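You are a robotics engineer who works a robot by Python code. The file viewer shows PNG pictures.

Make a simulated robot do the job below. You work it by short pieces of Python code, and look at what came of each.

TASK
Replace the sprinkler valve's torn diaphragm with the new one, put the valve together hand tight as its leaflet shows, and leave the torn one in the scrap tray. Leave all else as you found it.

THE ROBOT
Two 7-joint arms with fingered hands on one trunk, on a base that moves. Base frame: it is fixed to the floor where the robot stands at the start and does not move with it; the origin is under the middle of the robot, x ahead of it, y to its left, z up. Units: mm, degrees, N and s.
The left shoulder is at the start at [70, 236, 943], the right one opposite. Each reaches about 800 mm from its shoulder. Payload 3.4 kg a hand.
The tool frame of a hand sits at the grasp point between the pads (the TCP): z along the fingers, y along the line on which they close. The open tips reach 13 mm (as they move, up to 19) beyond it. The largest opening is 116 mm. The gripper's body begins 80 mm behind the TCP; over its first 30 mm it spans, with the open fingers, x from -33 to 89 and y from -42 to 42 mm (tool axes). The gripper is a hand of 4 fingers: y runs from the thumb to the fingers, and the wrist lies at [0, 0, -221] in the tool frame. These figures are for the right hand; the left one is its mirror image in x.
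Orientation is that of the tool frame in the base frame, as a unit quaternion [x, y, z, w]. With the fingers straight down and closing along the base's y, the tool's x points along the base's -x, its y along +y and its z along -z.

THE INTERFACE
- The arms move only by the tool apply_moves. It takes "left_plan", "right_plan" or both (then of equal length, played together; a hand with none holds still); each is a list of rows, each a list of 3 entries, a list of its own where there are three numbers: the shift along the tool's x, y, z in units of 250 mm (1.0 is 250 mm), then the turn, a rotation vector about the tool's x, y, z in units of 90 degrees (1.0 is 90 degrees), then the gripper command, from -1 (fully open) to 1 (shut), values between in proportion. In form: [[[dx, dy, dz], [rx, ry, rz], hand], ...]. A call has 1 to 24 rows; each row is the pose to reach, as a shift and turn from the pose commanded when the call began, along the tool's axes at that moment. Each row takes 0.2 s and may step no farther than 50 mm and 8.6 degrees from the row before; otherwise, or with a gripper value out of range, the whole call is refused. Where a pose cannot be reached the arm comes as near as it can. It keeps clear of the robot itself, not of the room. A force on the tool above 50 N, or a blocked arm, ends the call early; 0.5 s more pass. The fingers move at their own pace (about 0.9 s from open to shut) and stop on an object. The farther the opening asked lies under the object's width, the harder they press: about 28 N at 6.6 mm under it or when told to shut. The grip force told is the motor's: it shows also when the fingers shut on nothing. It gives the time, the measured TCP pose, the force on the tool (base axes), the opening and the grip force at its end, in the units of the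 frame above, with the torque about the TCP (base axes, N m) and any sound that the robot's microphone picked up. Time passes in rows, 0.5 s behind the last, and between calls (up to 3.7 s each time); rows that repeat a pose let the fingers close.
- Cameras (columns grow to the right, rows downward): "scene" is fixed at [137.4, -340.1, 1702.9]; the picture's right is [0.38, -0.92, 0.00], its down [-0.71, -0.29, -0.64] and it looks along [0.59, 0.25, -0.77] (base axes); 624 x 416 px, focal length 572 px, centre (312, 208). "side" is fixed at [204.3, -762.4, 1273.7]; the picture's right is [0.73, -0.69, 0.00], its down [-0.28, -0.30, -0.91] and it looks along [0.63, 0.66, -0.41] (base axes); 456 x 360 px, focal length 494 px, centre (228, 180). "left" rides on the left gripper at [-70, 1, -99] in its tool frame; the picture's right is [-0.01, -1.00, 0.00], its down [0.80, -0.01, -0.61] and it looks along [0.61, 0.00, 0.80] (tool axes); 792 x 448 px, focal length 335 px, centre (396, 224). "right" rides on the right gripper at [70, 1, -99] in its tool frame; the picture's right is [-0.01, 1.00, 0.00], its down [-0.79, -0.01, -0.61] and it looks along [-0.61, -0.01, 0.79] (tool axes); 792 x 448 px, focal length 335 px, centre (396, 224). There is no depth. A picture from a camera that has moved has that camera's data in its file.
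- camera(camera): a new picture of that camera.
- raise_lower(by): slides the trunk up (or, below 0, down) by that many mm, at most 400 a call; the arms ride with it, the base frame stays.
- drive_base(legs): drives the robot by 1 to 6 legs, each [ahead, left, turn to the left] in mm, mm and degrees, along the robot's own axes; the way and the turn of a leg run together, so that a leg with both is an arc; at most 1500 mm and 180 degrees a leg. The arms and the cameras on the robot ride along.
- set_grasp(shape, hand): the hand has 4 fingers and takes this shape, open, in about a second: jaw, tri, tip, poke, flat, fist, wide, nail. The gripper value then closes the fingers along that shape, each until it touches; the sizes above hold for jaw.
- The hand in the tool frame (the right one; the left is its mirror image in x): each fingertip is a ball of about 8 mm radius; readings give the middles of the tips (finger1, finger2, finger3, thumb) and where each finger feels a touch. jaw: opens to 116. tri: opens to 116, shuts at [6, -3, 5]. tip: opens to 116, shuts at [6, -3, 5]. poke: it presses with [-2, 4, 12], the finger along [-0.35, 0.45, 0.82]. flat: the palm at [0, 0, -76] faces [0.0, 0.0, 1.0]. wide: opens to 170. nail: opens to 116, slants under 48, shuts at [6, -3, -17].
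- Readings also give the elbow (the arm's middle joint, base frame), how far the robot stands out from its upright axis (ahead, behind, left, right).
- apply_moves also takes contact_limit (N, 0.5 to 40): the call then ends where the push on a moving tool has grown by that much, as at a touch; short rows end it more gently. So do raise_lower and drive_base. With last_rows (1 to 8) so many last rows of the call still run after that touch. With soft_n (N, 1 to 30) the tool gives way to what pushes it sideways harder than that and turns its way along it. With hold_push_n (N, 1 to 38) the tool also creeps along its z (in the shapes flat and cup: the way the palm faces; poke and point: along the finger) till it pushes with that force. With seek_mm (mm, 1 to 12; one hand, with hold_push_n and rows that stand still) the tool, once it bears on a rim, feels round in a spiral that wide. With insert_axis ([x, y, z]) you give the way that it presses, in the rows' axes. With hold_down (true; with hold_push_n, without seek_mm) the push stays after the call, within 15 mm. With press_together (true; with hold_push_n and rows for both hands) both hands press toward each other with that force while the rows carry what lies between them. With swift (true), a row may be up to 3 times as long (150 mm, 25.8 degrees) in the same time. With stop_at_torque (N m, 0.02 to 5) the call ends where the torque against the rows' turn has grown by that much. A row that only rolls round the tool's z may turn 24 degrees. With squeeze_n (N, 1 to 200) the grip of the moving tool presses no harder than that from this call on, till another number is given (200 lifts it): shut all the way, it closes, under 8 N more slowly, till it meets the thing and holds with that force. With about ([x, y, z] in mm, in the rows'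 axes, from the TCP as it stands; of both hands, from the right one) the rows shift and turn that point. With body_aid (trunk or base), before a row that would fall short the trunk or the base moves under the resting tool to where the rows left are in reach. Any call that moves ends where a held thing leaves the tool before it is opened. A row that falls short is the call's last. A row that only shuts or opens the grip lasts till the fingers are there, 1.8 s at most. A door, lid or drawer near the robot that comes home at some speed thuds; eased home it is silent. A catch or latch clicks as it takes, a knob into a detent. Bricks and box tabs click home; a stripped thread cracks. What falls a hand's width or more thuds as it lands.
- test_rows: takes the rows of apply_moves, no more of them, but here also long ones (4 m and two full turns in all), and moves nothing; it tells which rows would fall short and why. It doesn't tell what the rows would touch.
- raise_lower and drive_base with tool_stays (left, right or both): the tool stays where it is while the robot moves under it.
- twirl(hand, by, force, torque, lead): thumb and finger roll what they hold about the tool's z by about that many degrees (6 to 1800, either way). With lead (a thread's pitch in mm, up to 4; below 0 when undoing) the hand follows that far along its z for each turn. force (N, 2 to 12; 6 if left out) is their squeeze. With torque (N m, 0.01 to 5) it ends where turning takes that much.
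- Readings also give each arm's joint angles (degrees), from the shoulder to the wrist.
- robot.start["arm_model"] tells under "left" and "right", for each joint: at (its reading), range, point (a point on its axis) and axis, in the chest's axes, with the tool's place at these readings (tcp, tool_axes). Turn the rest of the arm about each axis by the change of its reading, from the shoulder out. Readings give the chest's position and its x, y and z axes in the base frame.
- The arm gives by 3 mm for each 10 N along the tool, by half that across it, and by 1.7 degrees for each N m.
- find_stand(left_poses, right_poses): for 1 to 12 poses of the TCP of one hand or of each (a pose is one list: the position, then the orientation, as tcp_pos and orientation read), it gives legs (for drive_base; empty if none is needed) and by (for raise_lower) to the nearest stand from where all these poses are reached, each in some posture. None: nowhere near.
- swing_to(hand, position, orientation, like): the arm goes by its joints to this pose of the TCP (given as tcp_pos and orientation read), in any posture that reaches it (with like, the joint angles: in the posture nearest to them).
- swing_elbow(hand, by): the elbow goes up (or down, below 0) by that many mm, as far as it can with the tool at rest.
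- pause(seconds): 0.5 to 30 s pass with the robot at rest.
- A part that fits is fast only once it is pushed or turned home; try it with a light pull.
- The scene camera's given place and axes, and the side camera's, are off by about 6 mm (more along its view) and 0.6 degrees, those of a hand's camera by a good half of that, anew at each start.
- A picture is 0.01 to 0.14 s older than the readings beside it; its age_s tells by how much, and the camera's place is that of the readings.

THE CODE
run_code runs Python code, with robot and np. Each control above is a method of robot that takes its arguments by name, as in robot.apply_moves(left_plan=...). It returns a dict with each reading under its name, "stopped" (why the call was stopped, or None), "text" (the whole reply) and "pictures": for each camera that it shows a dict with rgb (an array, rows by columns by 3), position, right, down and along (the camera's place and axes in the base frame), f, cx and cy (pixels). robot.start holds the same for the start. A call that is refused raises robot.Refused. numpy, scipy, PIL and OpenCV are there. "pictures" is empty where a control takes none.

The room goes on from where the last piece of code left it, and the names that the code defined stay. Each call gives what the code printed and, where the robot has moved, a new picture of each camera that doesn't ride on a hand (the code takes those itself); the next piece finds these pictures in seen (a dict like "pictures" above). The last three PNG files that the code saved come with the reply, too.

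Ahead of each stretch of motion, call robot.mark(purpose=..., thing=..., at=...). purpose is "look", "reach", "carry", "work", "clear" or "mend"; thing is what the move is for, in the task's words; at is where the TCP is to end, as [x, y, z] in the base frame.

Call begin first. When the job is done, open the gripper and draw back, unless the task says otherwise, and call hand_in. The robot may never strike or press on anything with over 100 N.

Request:
begin()

```text
The code runs in /workdir/runs/start0.
t: 0.0
left_tcp_pos: [469.9, 69.5, 1054.0]
left_orientation: [-0.001, 1.0, -0.001, -0.001]
left_ft_force: [0.3, 0.2, -1.5]
left_wrist_torque: [0.0, 0.04, 0.01]
left_finger_gap: 115.7
left_grip_force: 0.0
left_shape: jaw
left_fingertips: [[-19.7, 66.3, 5.5], [19.3, 66.2, 5.5], [19.4, -65.7, 5.2], [-19.5, -65.5, 5.3]]
left_joint angles: [134.5, 8.9, -99.4, 51.3, -52.9, 115.1, -42.8]
left_elbow: [267.0, 250.9, 1129.1]
right_tcp_pos: [348.8, -354.4, 1086.3]
right_orientation: [0.001, 1.0, 0.001, -0.001]
right_ft_force: [0.3, -0.2, -1.1]
right_wrist_torque: [0.02, 0.01, 0.01]
right_finger_gap: 116.1
right_grip_force: 0.1
right_shape: jaw
right_fingertips: [[19.1, 66.1, 4.8], [-19.4, 65.7, 4.8], [-18.3, -66.0, 6.2], [18.7, -65.8, 4.6]]
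right_joint angles: [5.0, 143.8, 19.1, 82.0, -34.8, 112.5, 101.2]
right_elbow: [78.1, -389.9, 1167.3]
trunk travel left (down, up): [-450.0, 490.0]
robot x, y, heading: [0.2, -0.3, -0.1]
stands out: [566.0, 263.0, 320.0, 462.0]
chest position: [0.8, -0.8, 943.1]
chest axes: [[1.0, 0.0, -0.0022], [0.0, 1.0, 0.001], [0.0022, -0.001, 1.0]]
at 0 s; pictures: scene, side
```

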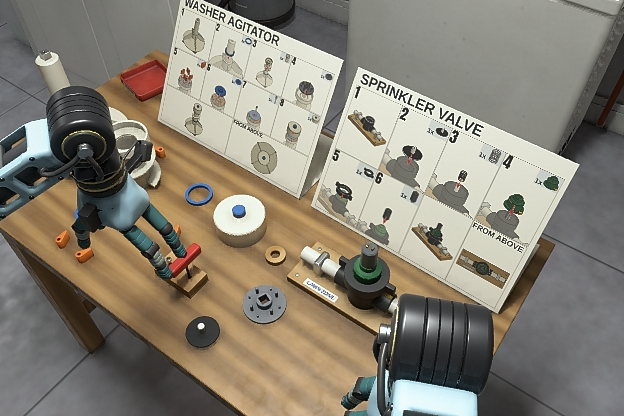

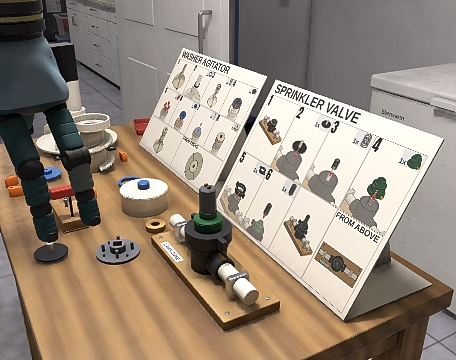

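```python
from PIL import Image
import numpy as np
print(robot.start.keys())
def save(p,name,box=None,s=1):
    im=Image.fromarray(np.asarray(p['rgb']).astype(np.uint8))
    if box: im=im.crop(box)
    if s!=1: im=im.resize((int(im.width*s),int(im.height*s)),Image.LANCZOS)
    im.save(name)
P=robot.start['pictures']
for k,v in P.items(): print(k,{a:b for a,b in v.items() if a!='rgb'})
L=robot.camera(camera='left'); R=robot.camera(camera='right')
print(L['text'])
save(L['pictures']['left'],'l.png',s=1.5); save(R['pictures']['right'],'r.png',s=1.5)
save(P['scene'],'s.png',(290,50,600,350),4)
print(robot.start['arm_model'])
```

```text
dict_keys(['stopped', 'text', 't', 'left_tcp_pos', 'left_orientation', 'left_ft_force', 'left_wrist_torque', 'left_finger_gap', 'left_grip_force', 'left_shape', 'left_fingertips', 'left_joint angles', 'left_elbow', 'right_tcp_pos', 'right_orientation', 'right_ft_force', 'right_wrist_torque', 'right_finger_gap', 'right_grip_force', 'right_shape', 'right_fingertips', 'right_joint angles', 'right_elbow', 'trunk travel left (down, up)', 'robot x, y, heading', 'stands out', 'chest position', 'chest axes', 'pictures', 'arm_model'])
scene {'position': array([ 137.4, -340.1, 1702.9]), 'right': array([ 0.3843, -0.9232,  0.    ]), 'down': array([-0.7082, -0.2948, -0.6416]), 'along': array([ 0.5923,  0.2466, -0.7671]), 'f': 571.5, 'cx': 312.0, 'cy': 208.0, 'age_s': 0.048}
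right {'position': array([ 277.3, -354.9, 1185.2]), 'right': array([0.009 , 1.    , 0.0015]), 'down': array([ 0.7961, -0.0081,  0.6051]), 'along': array([ 0.6051, -0.0043, -0.7962]), 'f': 335.4, 'cx': 396.0, 'cy': 224.0, 'age_s': 0.054}
left {'position': array([ 540.7,   68.2, 1152.8]), 'right': array([ 7.5e-03, -1.0e+00, -8.0e-04]), 'down': array([-0.7948, -0.0064,  0.6069]), 'along': array([-0.6069, -0.0038, -0.7948]), 'f': 335.4, 'cx': 396.0, 'cy': 224.0, 'age_s': 0.034}
side {'position': array([ 204.3, -762.4, 1273.7]), 'right': array([ 0.7258, -0.6879,  0.    ]), 'down': array([-0.2836, -0.2992, -0.9111]), 'along': array([ 0.6267,  0.6613, -0.4123]), 'f': 494.5, 'cx': 228.0, 'cy': 180.0, 'age_s': 0.071}
taken
{'left': {'at': [134.48, 8.88, -99.39, 51.26, -52.94, 115.14, -42.84], 'range': [[-66.0, 170.0], [-23.0, 147.0], [-147.0, 147.0], [2.0, 144.0], [-164.0, 164.0], [-115.0, 115.0], [-172.0, 172.0]], 'point': [[68.0, 170.1, 0.1], [68.0, 237.0, 0.0], [125.7, 249.7, 56.9], [266.8, 251.5, 189.5], [338.1, 208.0, 246.7], [464.9, 71.2, 334.9], [465.1, 71.1, 279.9]], 'axis': [[0.0, -1.0, 0.001], [-0.7022, 0.0007, 0.712], [-0.7035, -0.1551, -0.6936], [0.6748, 0.1606, -0.7203], [-0.6142, 0.6632, -0.4276], [0.7332, 0.6801, 0.0017], [-0.0033, 0.0011, 1.0]], 'slides': [False, False, False, False, False, False, False], 'tcp': [465.7, 70.9, 113.5], 'tool_axes': [[-1.0, -0.0001, -0.0033], [-0.0001, 1.0, -0.0011], [0.0033, -0.0011, -1.0]]}, 'right': {'at': [5.0, 143.84, 19.13, 82.02, -34.8, 112.51, 101.23], 'range': [[-66.0, 170.0], [-23.0, 147.0], [-147.0, 147.0], [2.0, 144.0], [-164.0, 164.0], [-115.0, 115.0], [-172.0, 172.0]], 'point': [[68.0, -168.3, 0.4], [68.0, -235.2, 0.5], [62.0, -283.5, 66.5], [74.7, -388.7, 228.5], [156.9, -389.0, 287.7], [343.6, -351.7, 367.3], [343.8,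 -351.8, 312.3]], 'axis': [[0.0, -1.0, 0.001], [-0.996, -0.0001, -0.0894], [-0.0722, -0.5893, 0.8047], [-0.3762, 0.7633, 0.5252], [0.9048, 0.1805, 0.3858], [-0.195, 0.9808, -0.0016], [0.0034, -0.0009, -1.0]], 'slides': [False, False, False, False, False, False, False], 'tcp': [344.3, -352.0, 145.9], 'tool_axes': [[-1.0, -0.0003, -0.0034], [-0.0003, 1.0, -0.0009], [0.0034, -0.0009, -1.0]]}}
at 0 s; pictures: l.png, r.png, s.png
```

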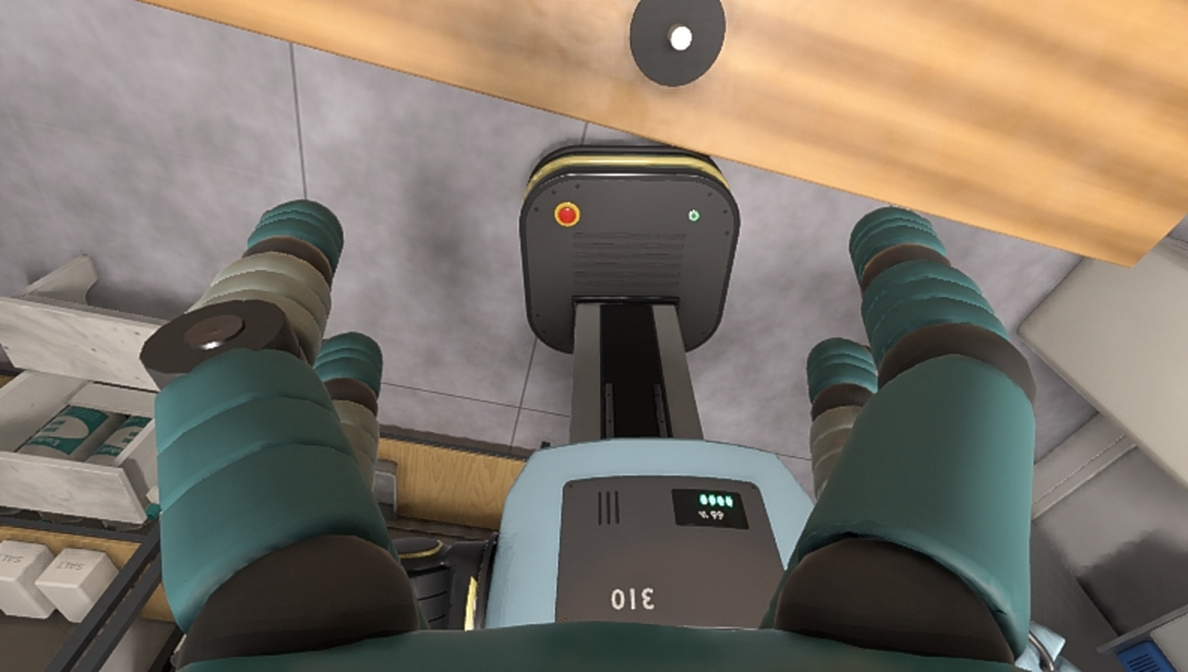

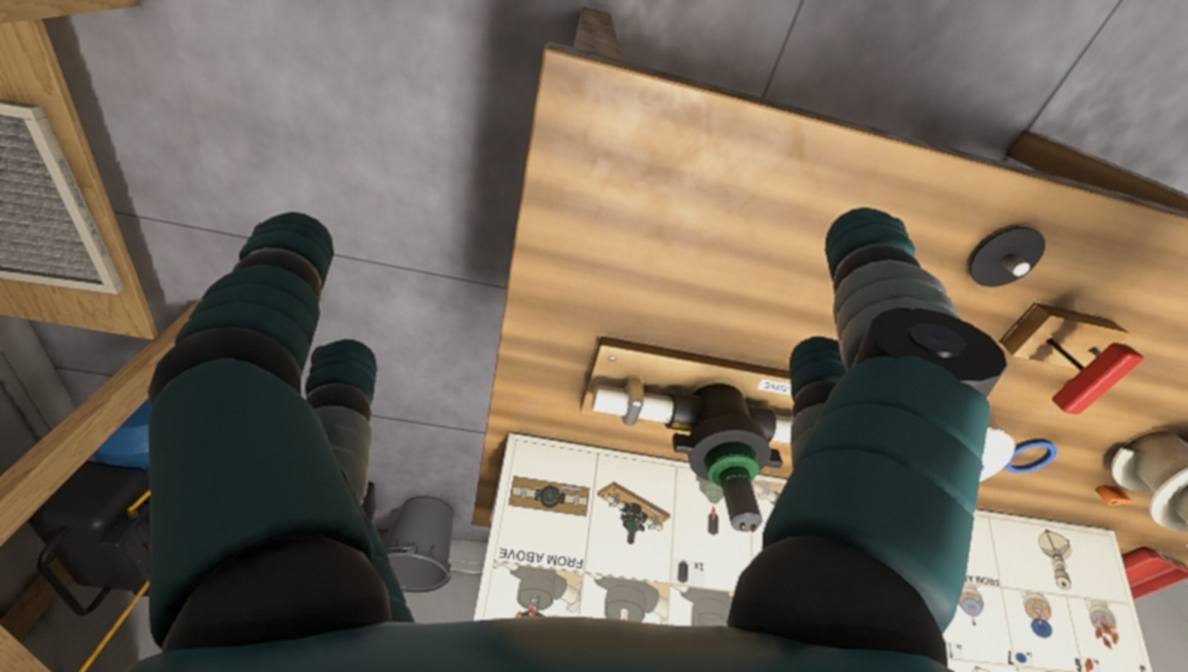

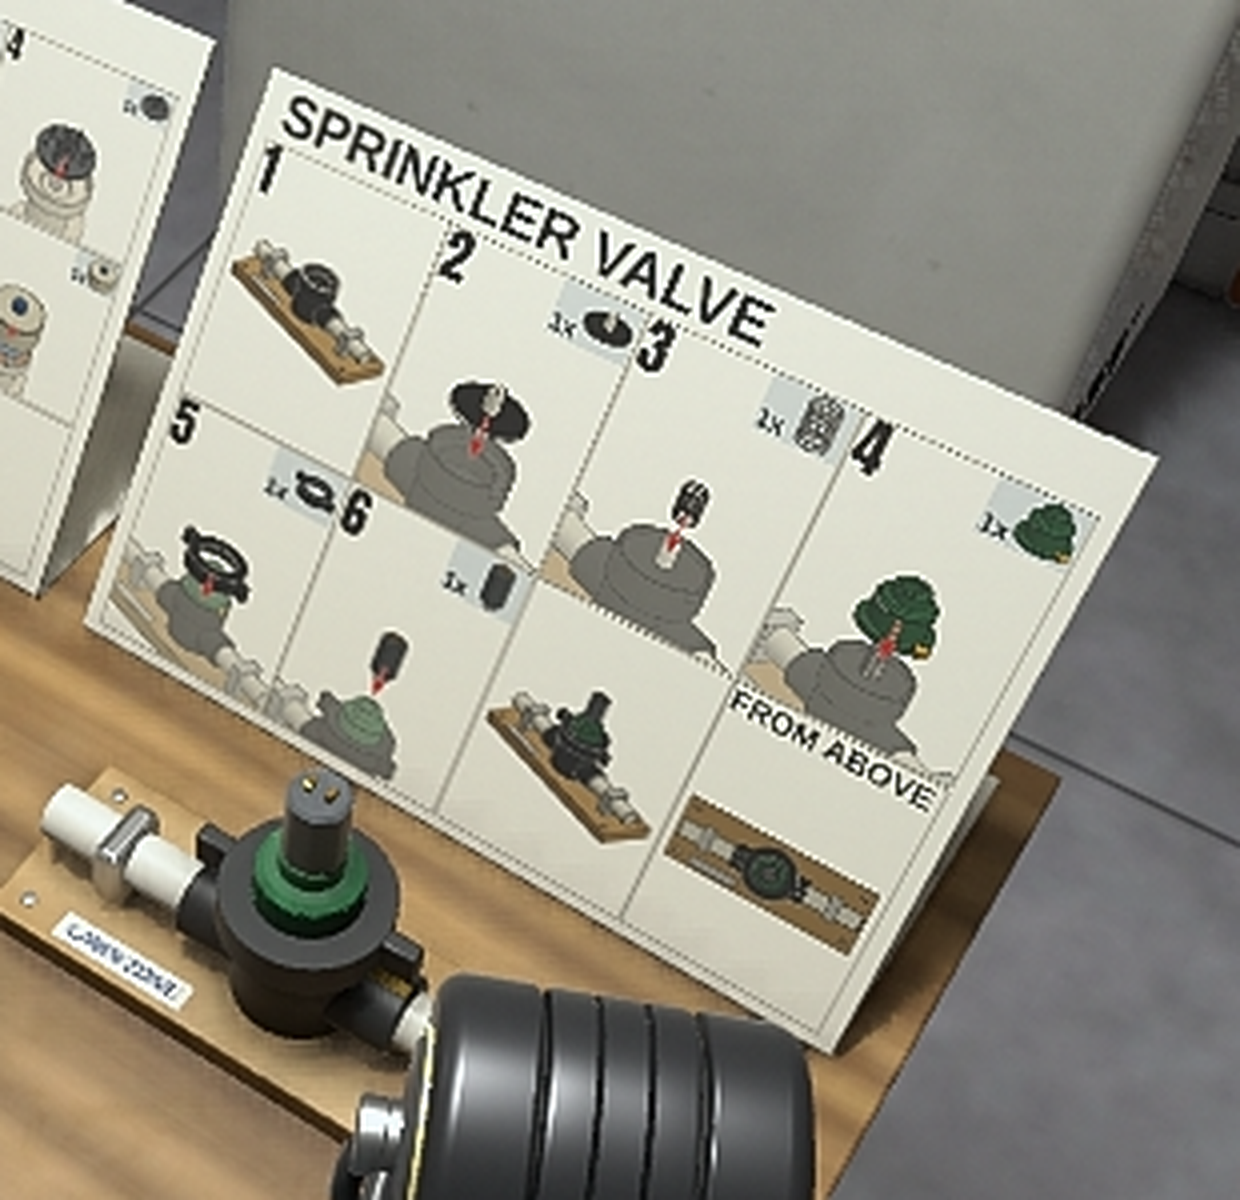

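```python
def avg(cam,n=6):
    ps=[robot.camera(camera=cam)['pictures'][cam] for i in range(n)]
    p=dict(ps[-1]); p['rgb']=np.mean([q['rgb'].astype(float) for q in ps],0)
    return p
S0=avg('scene'); D0=avg('side'); R0=avg('right'); L0=avg('left')
save(D0,'a.png',(140,70,456,350),4)
save(S0,'b.png',(0,40,330,380),4)
save(R0,'c.png',(370,130,792,448),3.5)
```

```text
at 0 s; pictures: a.png, b.png, c.png
```

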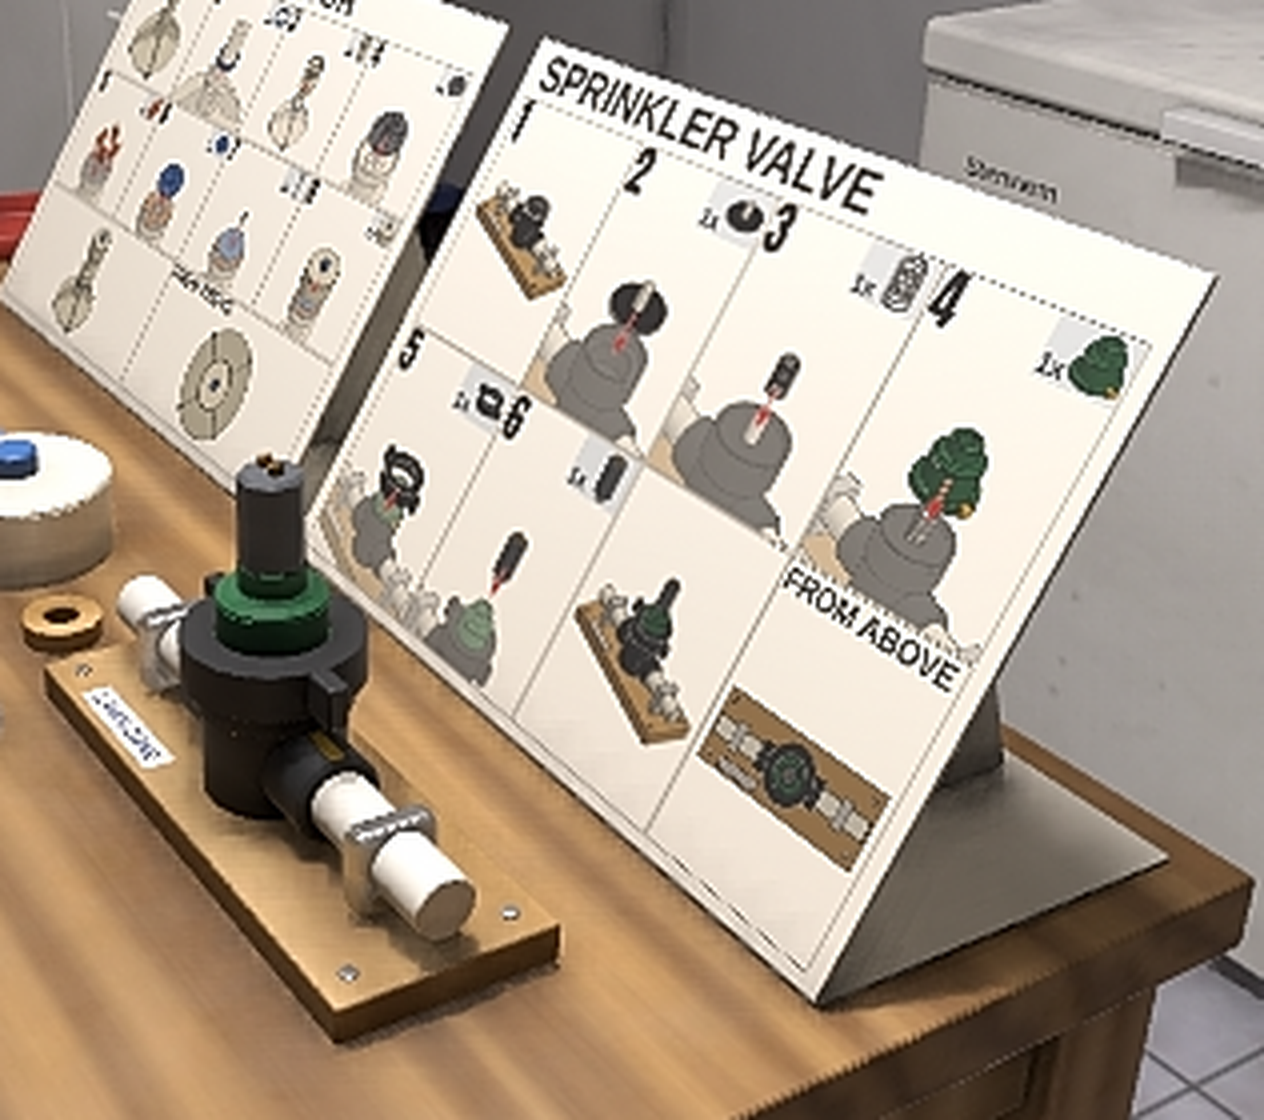

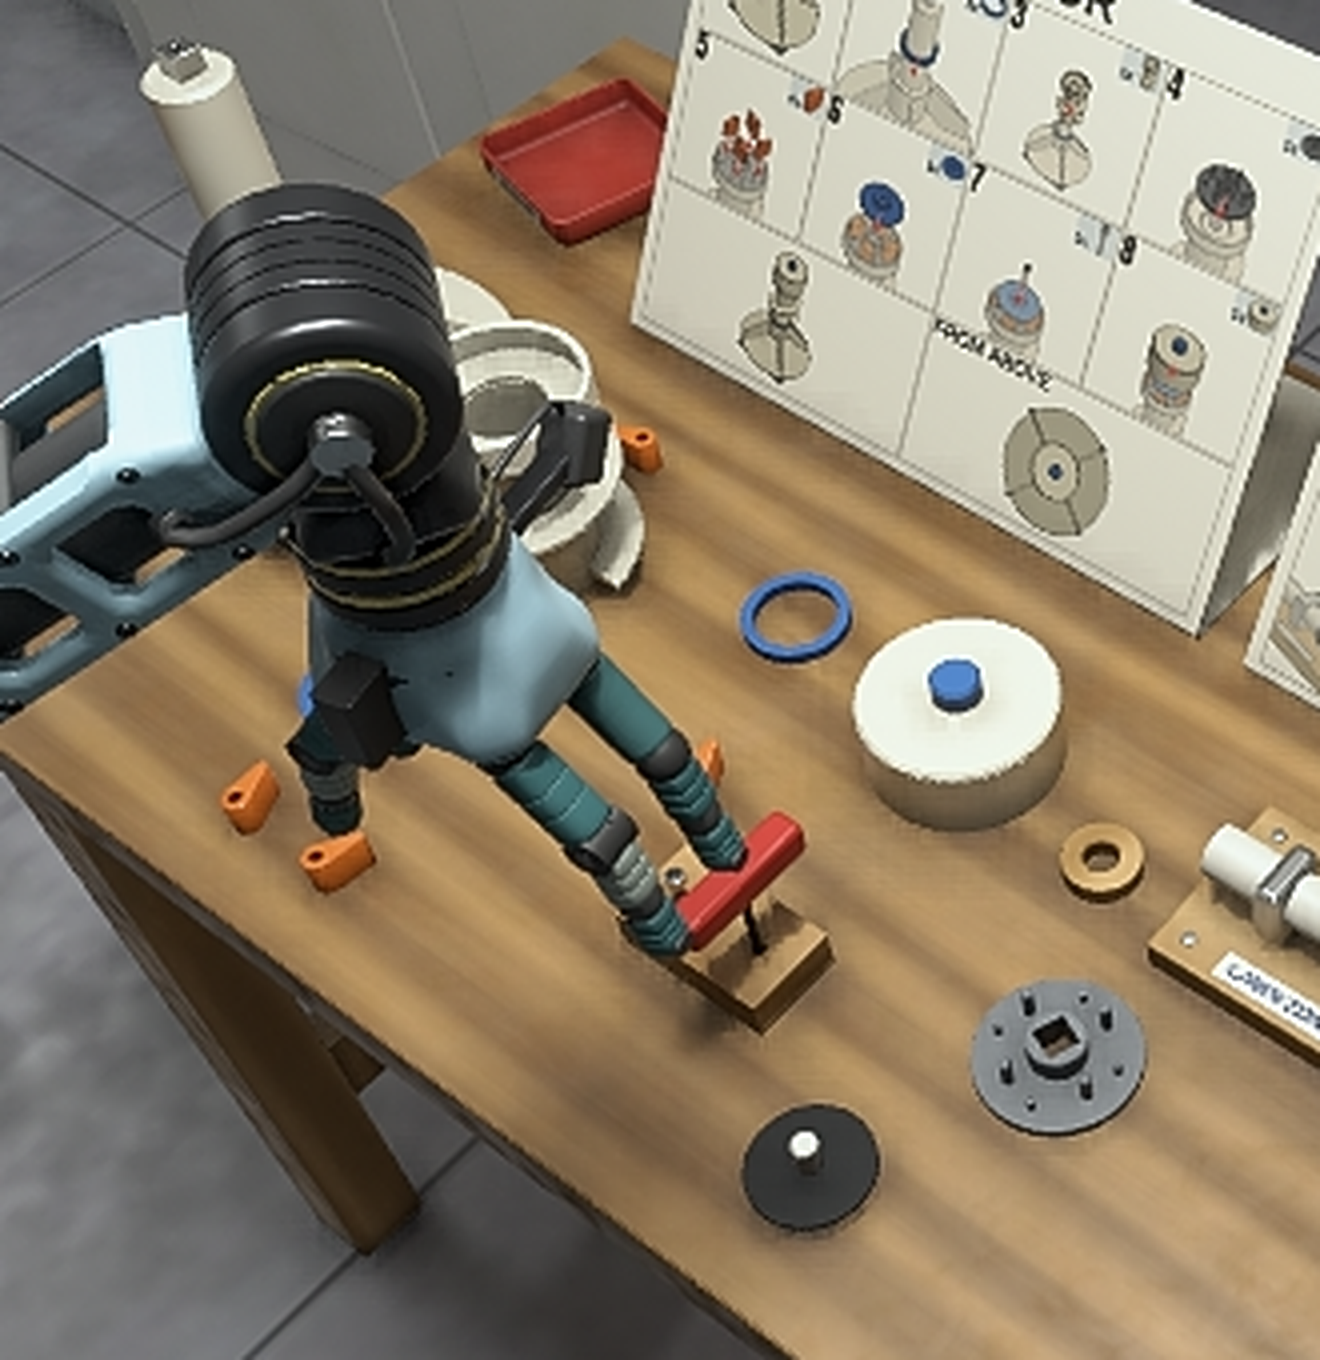

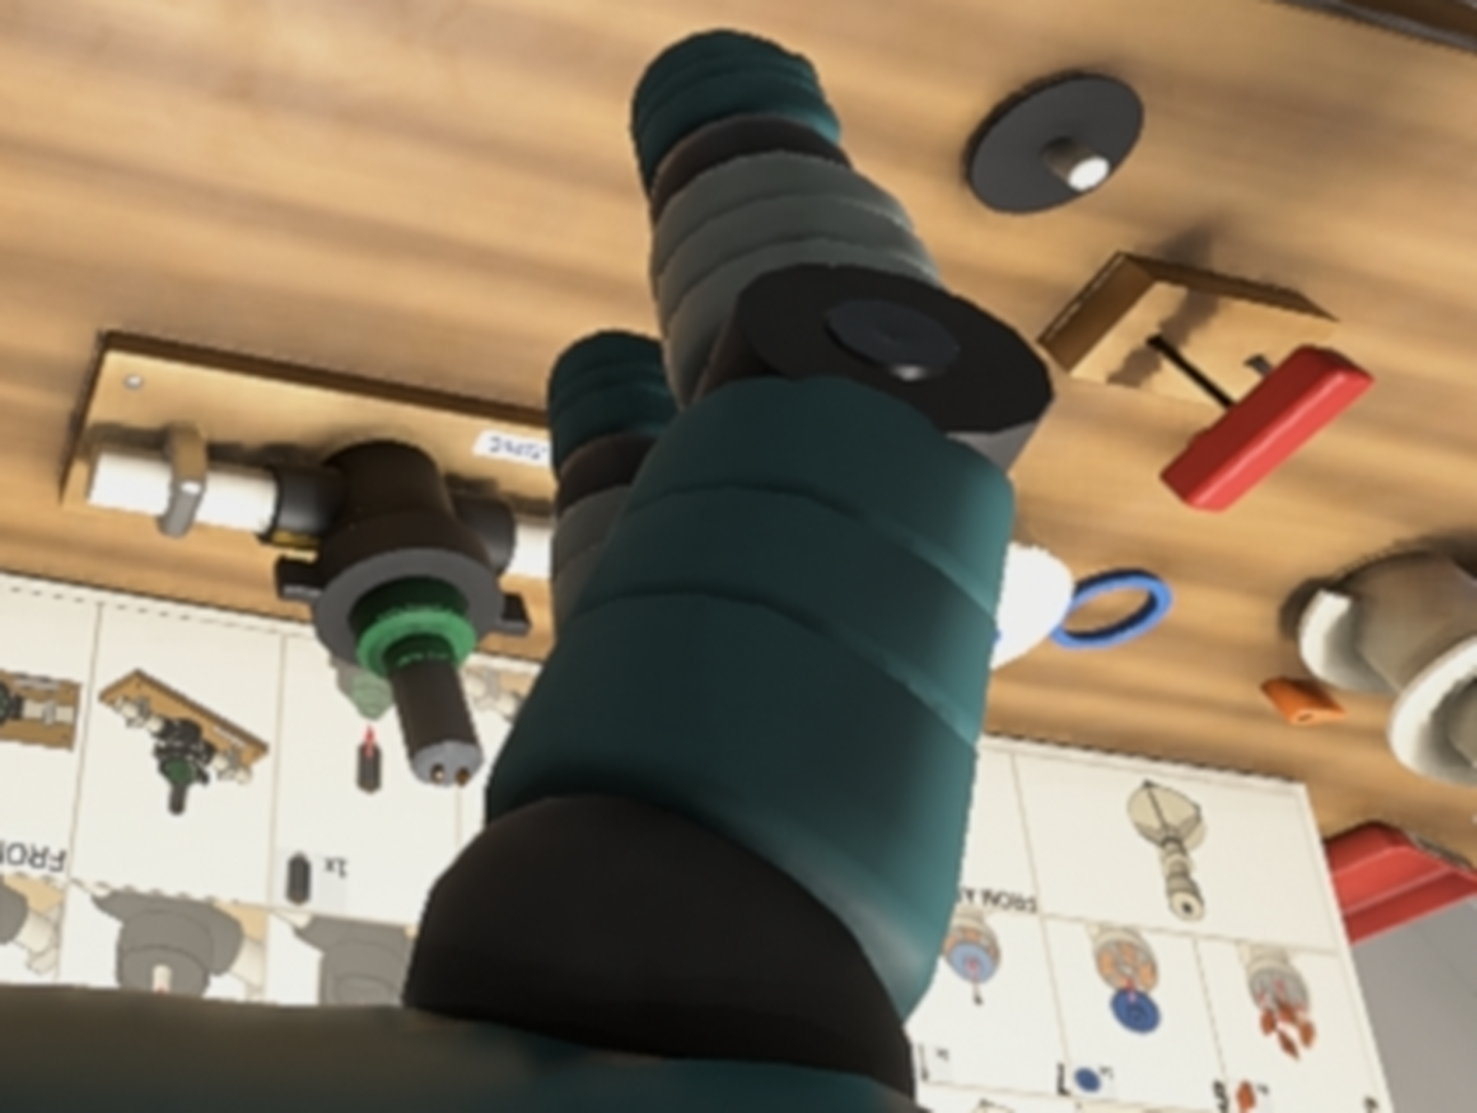

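```python
import cv2
from scipy.spatial.transform import Rotation as Rot
def ray(p,u,v):
    d=np.array(p['along'])+np.array(p['right'])*(u-p['cx'])/p['f']+np.array(p['down'])*(v-p['cy'])/p['f']
    return np.array(p['position'],float),d/np.linalg.norm(d)
def tri(*obs):
    A=np.zeros((3,3));b=np.zeros(3);rs=[]
    for p,u,v in obs:
        o,d=ray(p,u,v);M=np.eye(3)-np.outer(d,d);A+=M;b+=M@o;rs.append((o,M))
    x=np.linalg.solve(A,b)
    return x.round(1),[round(float(np.linalg.norm(M@(x-o))),1) for o,M in rs]
def onz(p,u,v,z):
    o,d=ray(p,u,v);return (o+d*(z-o[2])/d[2]).round(1)
def proj(p,X):
    X=np.asarray(X,float)-p['position']
    z=X@p['along']
    return np.stack([p['cx']+p['f']*(X@p['right'])/z,p['cy']+p['f']*(X@p['down'])/z],-1)
def ortho(p,z,x0,x1,y0,y1,s=2):
    xs=np.arange(x1,x0,-1/s);ys=np.arange(y1,y0,-1/s)
    X,Y=np.meshgrid(xs,ys,indexing='ij')
    uv=proj(p,np.stack([X,Y,np.full_like(X,z)],-1)).astype(np.float32)
    return cv2.remap(np.asarray(p['rgb']).astype(np.float32),uv[...,0]-.5,uv[...,1]-.5,cv2.INTER_CUBIC).clip(0,255).astype(np.uint8)
s=lambda u,v:(S0,290+u/4,50+v/4)
sb=lambda u,v:(S0,u/4,40+v/4)
d=lambda u,v:(D0,140+u/4,70+v/4)
r=lambda u,v:(R0,370+u/3.5,130+v/3.5)
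print('sol top',tri(s(319,797),d(270,475),r(447,762)))
print('new dia stem top',tri(sb(804,1144),r(1089,173),(L0,681/1.5,38/1.5)))
print('screw FR',tri(d(348,973),r(133,381)))
print('screw FL',tri(s(29,899),d(83,670)))
print('wood ring',tri(sb(1102,856),d(62,615)))
print('leaflet TR',tri(s(1158,459),d(1217,275)))
print('leaflet TL',tri(s(275,68),d(545,38)))
print('leaflet BR',tri(s(833,1054),d(818,1003),(R0,510/1.5,434/1.5)))
print('table corner BR',tri(s(1060,779),d(1253,881),(R0,473/1.5,524/1.5)))
print('blue knob',tri(sb(956,680),(D0,144,183)))
save(D0,'a.png',(0,100,300,340),4)
```

```text
sol top (array([ 681.8, -217.2,  931. ]), [5.2, 4.8, 5.6])
new dia stem top (array([501.9,  18.1, 806.2]), [7.0, 5.4, 2.4])
screw FR (array([ 603. , -339.1,  795. ]), [0.6, 0.6])
screw FL (array([676.8, -82.2, 785.2]), [4.6, 4.6])
wood ring (array([708.5, -21.2, 778.3]), [5.0, 5.0])
leaflet TR (array([ 899.4, -488.7, 1035.5]), [4.1, 4.1])
leaflet TL (array([1005.6,  -72. , 1036.2]), [4.4, 4.4])
leaflet BR (array([ 744.1, -455.6,  773. ]), [8.1, 4.9, 6.4])
table corner BR (array([ 950.8, -532.7,  764.1]), [8.9, 5.6, 8.1])
blue knob (array([750.3,  75.6, 823.9]), [4.3, 4.3])
at 0 s; pictures: a.png
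```

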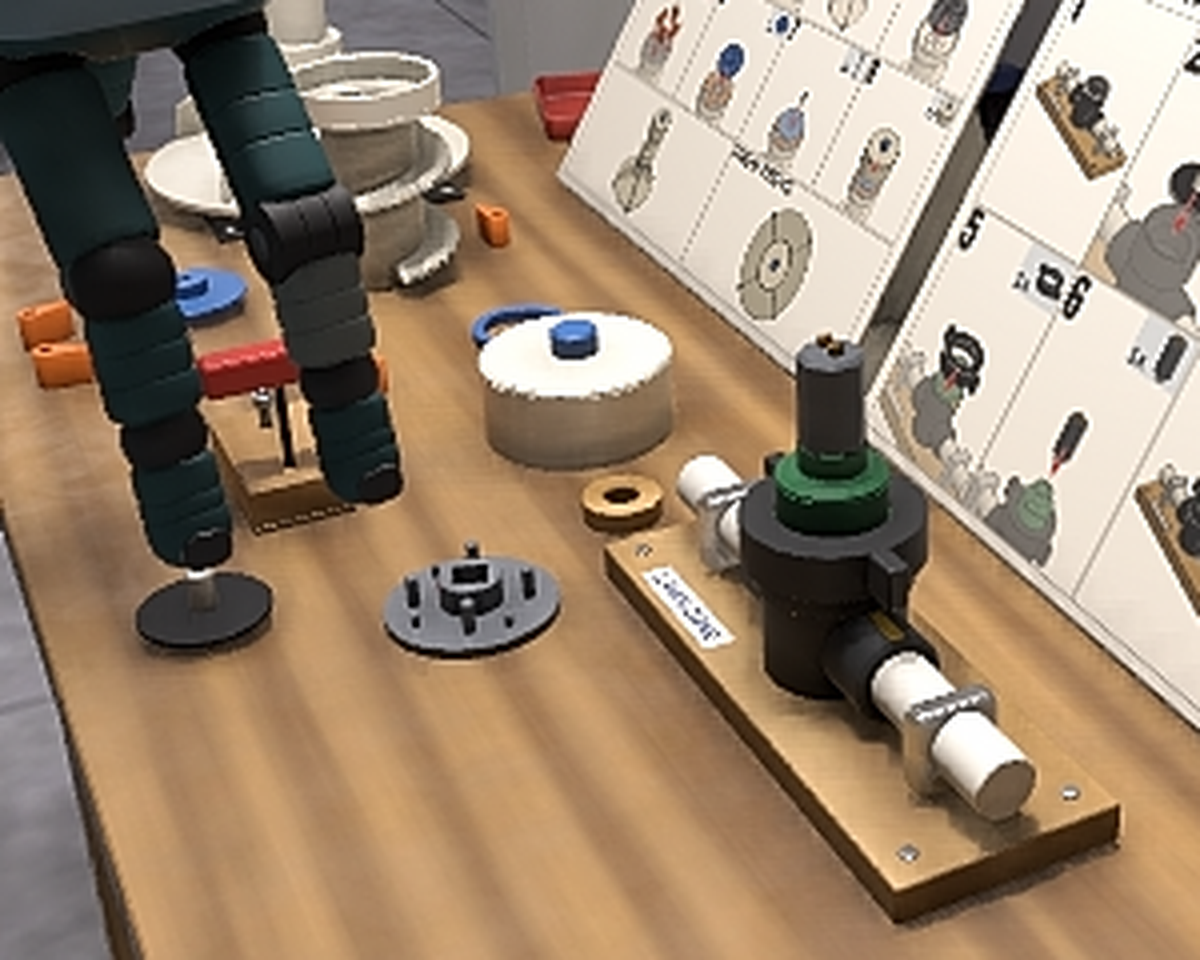

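```python
def rect(p,quad,w,h):
    H=cv2.getPerspectiveTransform(np.float32(quad)-.5,np.float32([[0,0],[w,0],[w,h],[0,h]]))
    return cv2.warpPerspective(p['rgb'].astype(np.float32),H,(w,h),flags=cv2.INTER_LANCZOS4).clip(0,255).astype(np.uint8)
S0=avg('scene',16);D0=avg('side',16)
q=[s(275,68)[1:],s(1158,459)[1:],s(833,1054)[1:],s(85,628)[1:]]
Image.fromarray(rect(S0,q,1600,1100)).save('a.png')
q=[d(545,38)[1:],d(1217,275)[1:],d(818,1003)[1:],d(305,520)[1:]]
Image.fromarray(rect(D0,q,1600,1100)).save('b.png')
Image.fromarray(ortho(S0,770,300,1150,-600,700,1.2)).save('c.png')
```

```text
at 0 s; pictures: a.png, b.png, c.png
```

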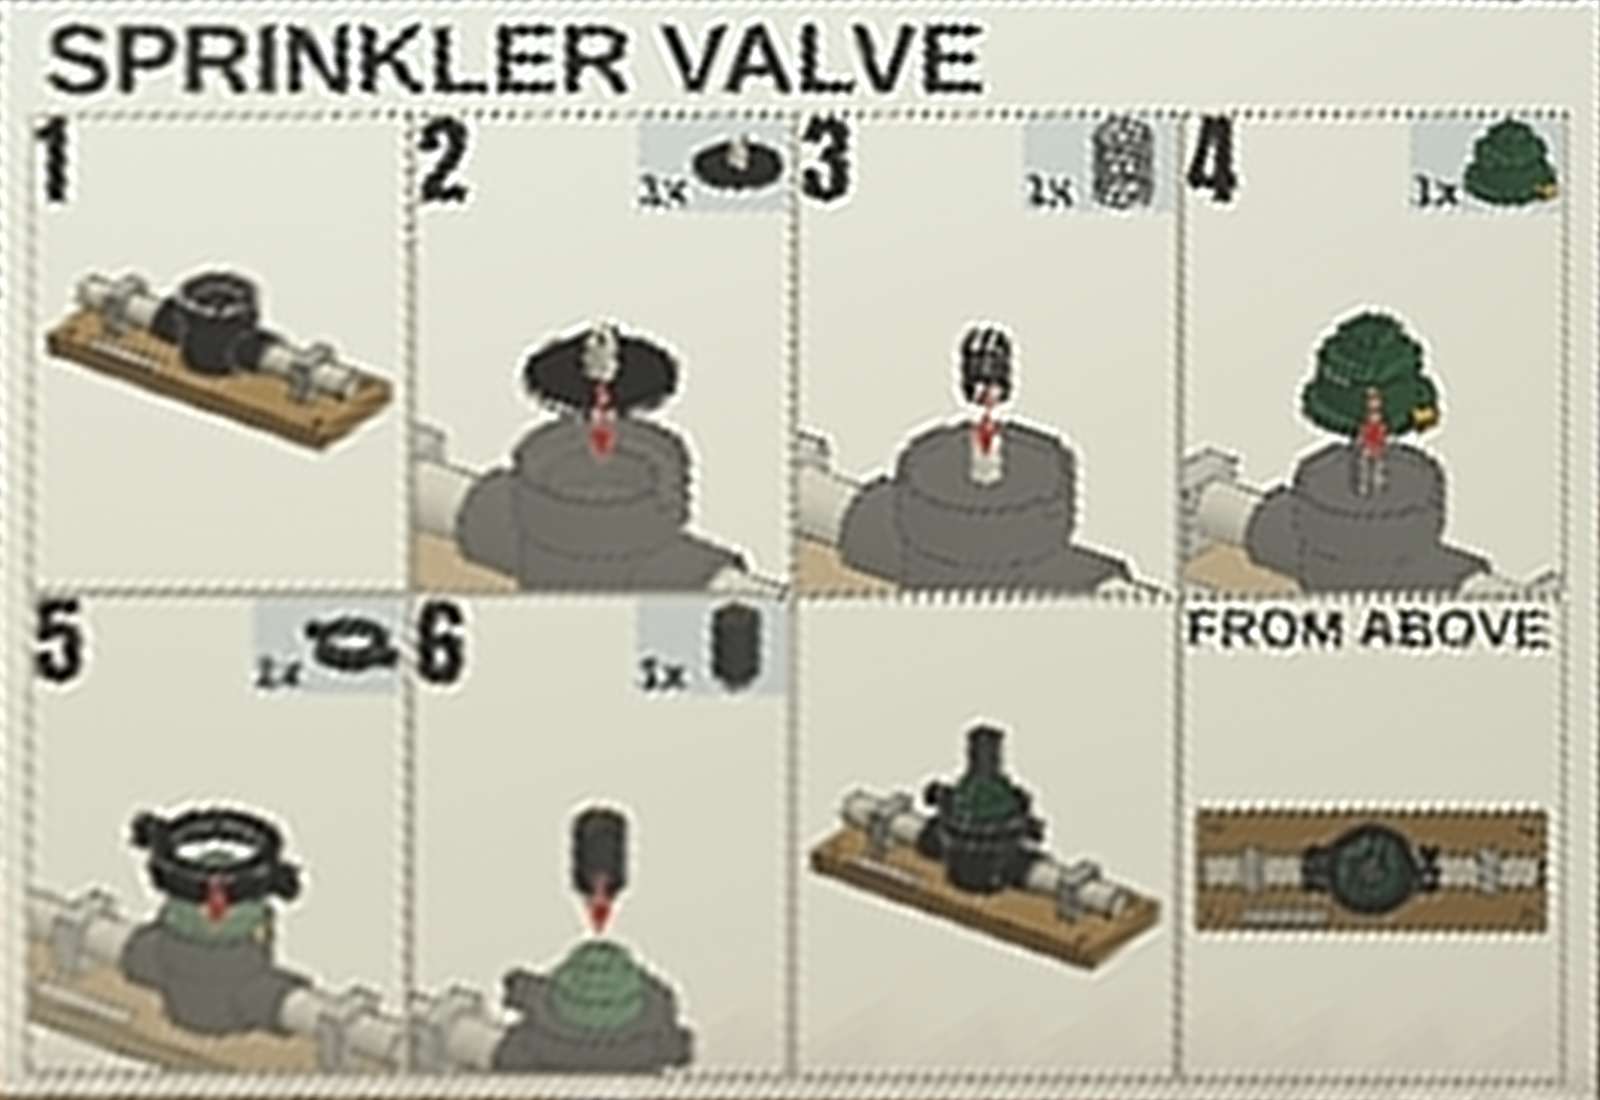

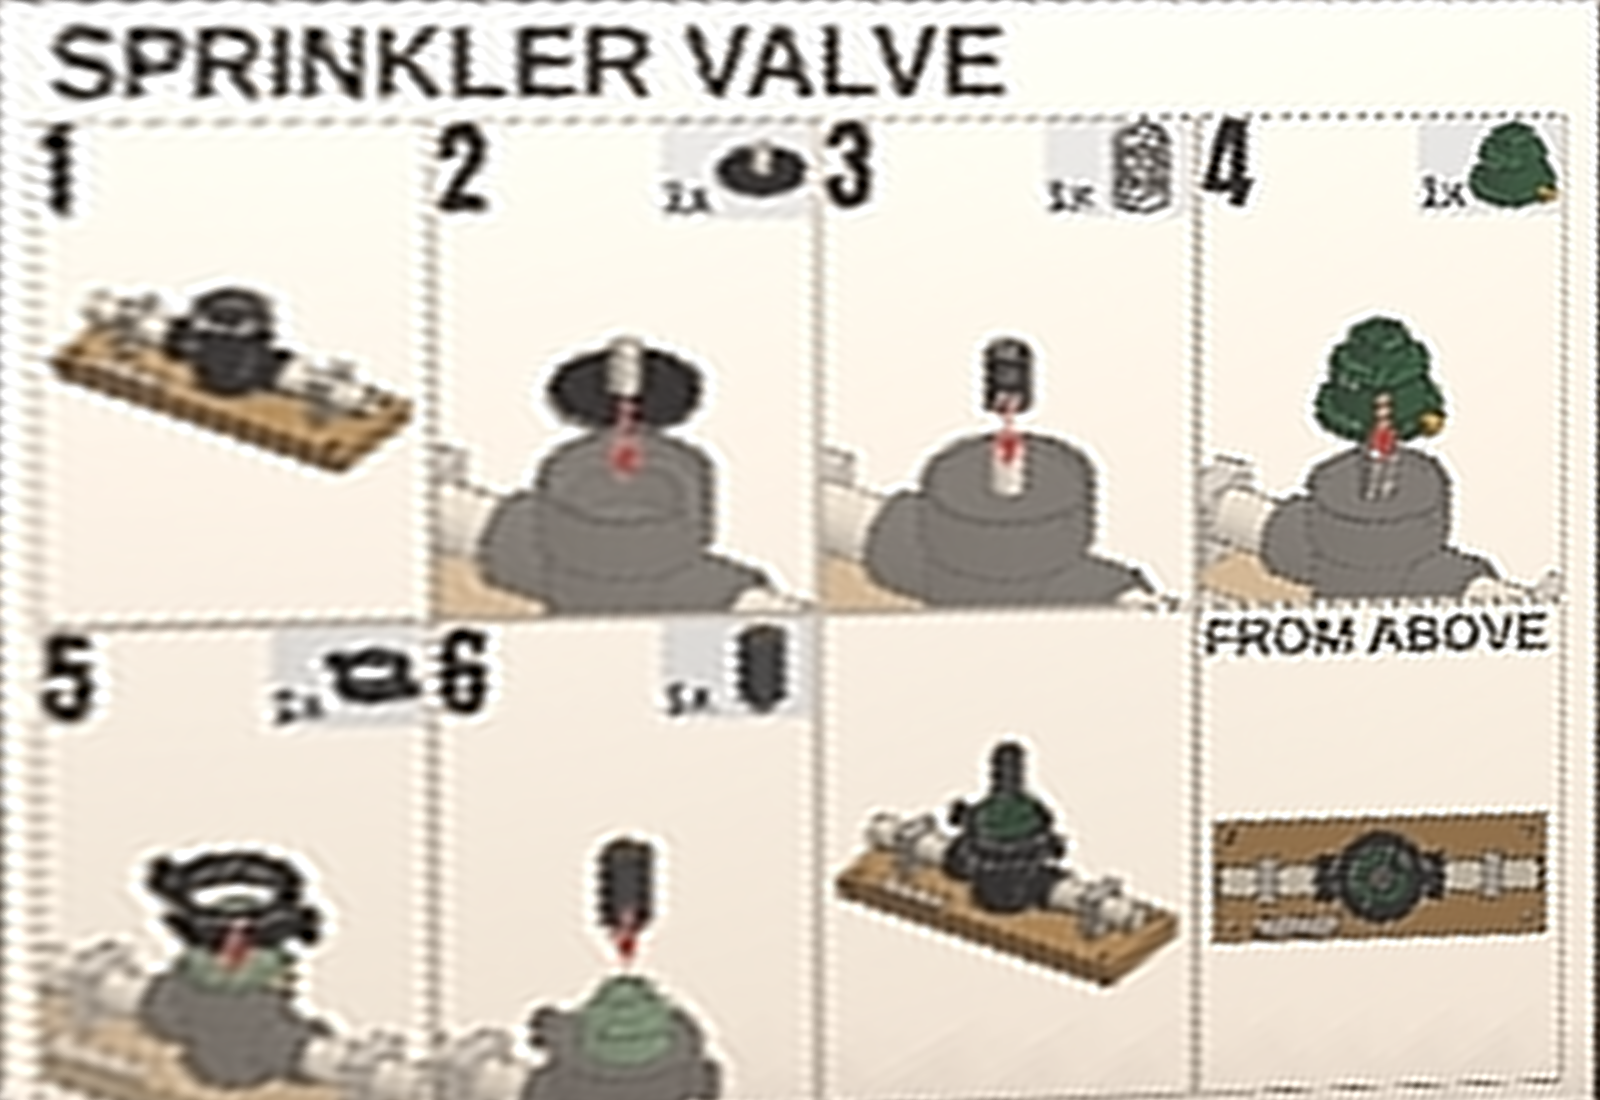

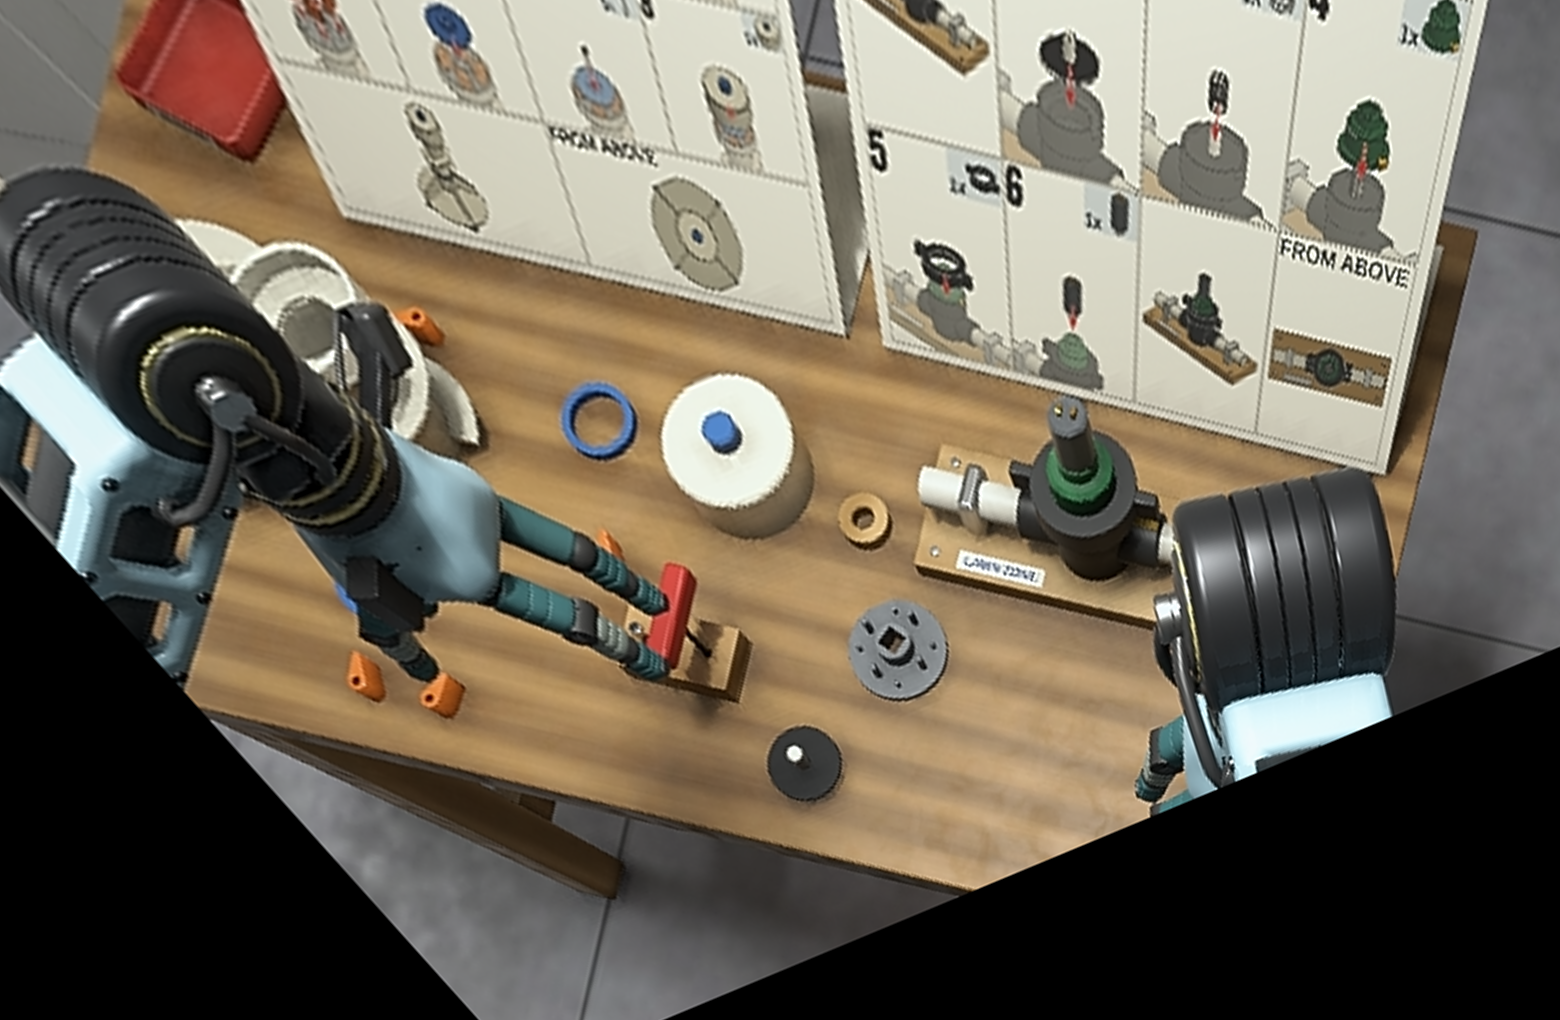

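```python
from scipy.optimize import least_squares
AM=robot.start['arm_model']
def fk(h,q):
    m=AM[h];R=np.eye(3);t=np.zeros(3);pts=[]
    for i in range(7):
        a=np.array(m['axis'][i]);a/=np.linalg.norm(a);p=np.array(m['point'][i])
        pts.append(R@p+t)
        Ri=Rot.from_rotvec(a*np.radians(q[i]-m['at'][i])).as_matrix()
        t=R@(p-Ri@p)+t;R=R@Ri
    return R@np.array(m['tcp'])+t,R@np.array(m['tool_axes']).T,np.array(pts)
def Rdown(yaw): return Rot.from_euler('z',yaw,degrees=True).as_matrix()@np.diag([-1.,1,-1])
def ik(h,p,R,q0=None,w=0.002):
    m=AM[h];rg=np.array(m['range']);mid=rg.mean(1)
    if q0 is None:q0=np.array(m['at'])
    q0=np.clip(q0,rg[:,0]+1,rg[:,1]-1)
    def f(q):
        a,B,_=fk(h,q)
        return np.r_[a-p,200*Rot.from_matrix(B@R.T).as_rotvec(),w*(q-q0)]
    o=least_squares(f,q0,bounds=(rg[:,0],rg[:,1]))
    return o.x.round(0),round(float(np.linalg.norm(o.fun[:6])),1)
for nm,X in [('FL leg',onz(*sb(375,1235),0)),('FR leg',onz(R0,397,10,0)),('edge1',onz(L0,100,2,770)),('edge2',onz(L0,753,178,770)),('edge3',onz(R0,364,30,770)),('edge4',onz(R0,790,140,770)),('FLcorner',onz(*sb(0,735),770)),('BLcorner',onz(*sb(625,38),770)),('tray',onz(*sb(590,165),775))]:
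    print(nm,X, 'n,u',round(X[0]*.972-X[1]*.233),round(X[0]*.233+X[1]*.972))
th=np.radians(-13.5);nv=np.array([np.cos(th),np.sin(th),0]);uv=np.array([-np.sin(th),np.cos(th),0])
def Q(R): return Rot.from_matrix(R).as_quat()
rp=[list(p)+list(Q(Rdown(-13.5))) for p in [(680,-215,1000),(680,-215,850),(708,-21,830),(502,18,795),(500,-250,790)]]
lp=[list(p)+list(Q(Rdown(-13.5+150))) for p in [(680,-215,950),(680,-215,850)]]
print(robot.find_stand(right_poses=rp,left_poses=lp))
for n0,u0,zc in [(240,40,1143),(240,40,1193)]:
  print(n0,u0,zc)
  for h,pp,yaw in [('right',(680,-215,1000),0),('right',(680,-215,915),0),('right',(680,-215,850),0),('right',(708,-21,830),30),('right',(502,18,795),30),('right',(500,-250,790),0),('left',(680,-215,950),150),('left',(680,-215,850),150)]:
    pp=np.array(pp,float);pc=np.array([pp@nv-n0,pp@uv-u0,pp[2]-zc])
    q,e=ik(h,pc,Rdown(yaw));print(h,pc.round(),q,e,fk(h,q)[2][3].round())
```

```text
FL leg [636.5 629.2   0. ] n,u 472 760
FR leg [ 374.7 -351.     0. ] n,u 446 -254
edge1 [512.7 350.9 770. ] n,u 417 461
edge2 [ 327.3 -396.7  770. ] n,u 411 -309
edge3 [ 329.4 -389.3  770. ] n,u 411 -302
edge4 [460.  159.7 770. ] n,u 410 262
FLcorner [568.9 542.5 770. ] n,u 427 660
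BLcorner [1220.4  578.2  770. ] n,u 1052 846
tray [1086.   517.9  775. ] n,u 935 756
{'stopped': None, 'text': 'legs: [[375.0, 0.0, 0.0], [0.0, 0.0, -30.0]]\nby: 300.0', 'legs': [[375.0, 0.0, 0.0], [0.0, 0.0, -30.0]], 'by': 300.0, 'pictures': {}}
240 40 1143
right [ 471.  -90. -143.] [-66. 147.  74.  98. -71.  83. 152.] 12.7 [ 294. -361.   93.]
right [ 471.  -90. -228.] [-66. 147.  61. 104. -74.  67. 153.] 22.8 [ 295. -363.   87.]
right [ 471.  -90. -293.] [-66. 147.  51. 107. -77.  53. 154.] 40.7 [ 296. -365.   83.]
right [ 453.  105. -313.] [-66. 147.  55. 119. -86.  36. 140.] 166.7 [ 296. -364.   85.]
right [ 244.   95. -348.] [ -66.  147.   51.  141. -101.   35.  166.] 156.8 [ 296. -365.   83.]
right [ 305. -166. -353.] [-66. 138.  36. 132. -98.  49. 172.] 13.4 [ 273. -406.   67.]
left [ 471.  -90. -193.] [ 126.  -20. -139.   64.  -24.   65.  111.] 0.0 [283. 126. 130.]
left [ 471.  -90. -293.] [ 114.  -23. -144.   62.  -30.   56.  113.] 0.0 [301. 115.  79.]
240 40 1193
right [ 471.  -90. -193.] [-66. 147.  67. 101. -72.  73. 152.] 16.9 [ 295. -362.   90.]
right [ 471.  -90. -278.] [-66. 147.  53. 106. -76.  56. 154.] 35.8 [ 296. -365.   84.]
right [ 471.  -90. -343.] [-66. 147.  43. 109. -81.  43. 155.] 60.9 [ 296. -368.   80.]
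right [ 453.  105. -363.] [-66. 147.  49. 120. -90.  31. 142.] 187.6 [ 296. -366.   82.]
right [ 244.   95. -398.] [ -66.  147.   44.  140. -107.   30.  167.] 181.0 [ 296. -367.   80.]
right [ 305. -166. -403.] [-66. 147.  26. 127. -98.  35. 172.] 26.6 [ 294. -373.   74.]
left [ 471.  -90. -243.] [ 121.  -22. -142.   64.  -25.   60.  111.] 0.0 [291. 118. 108.]
left [ 471.  -90. -343.] [ 104.  -23. -144.   58.  -38.   54.  116.] 0.0 [311. 115.  38.]
at 0 s; pictures: scene, side
```

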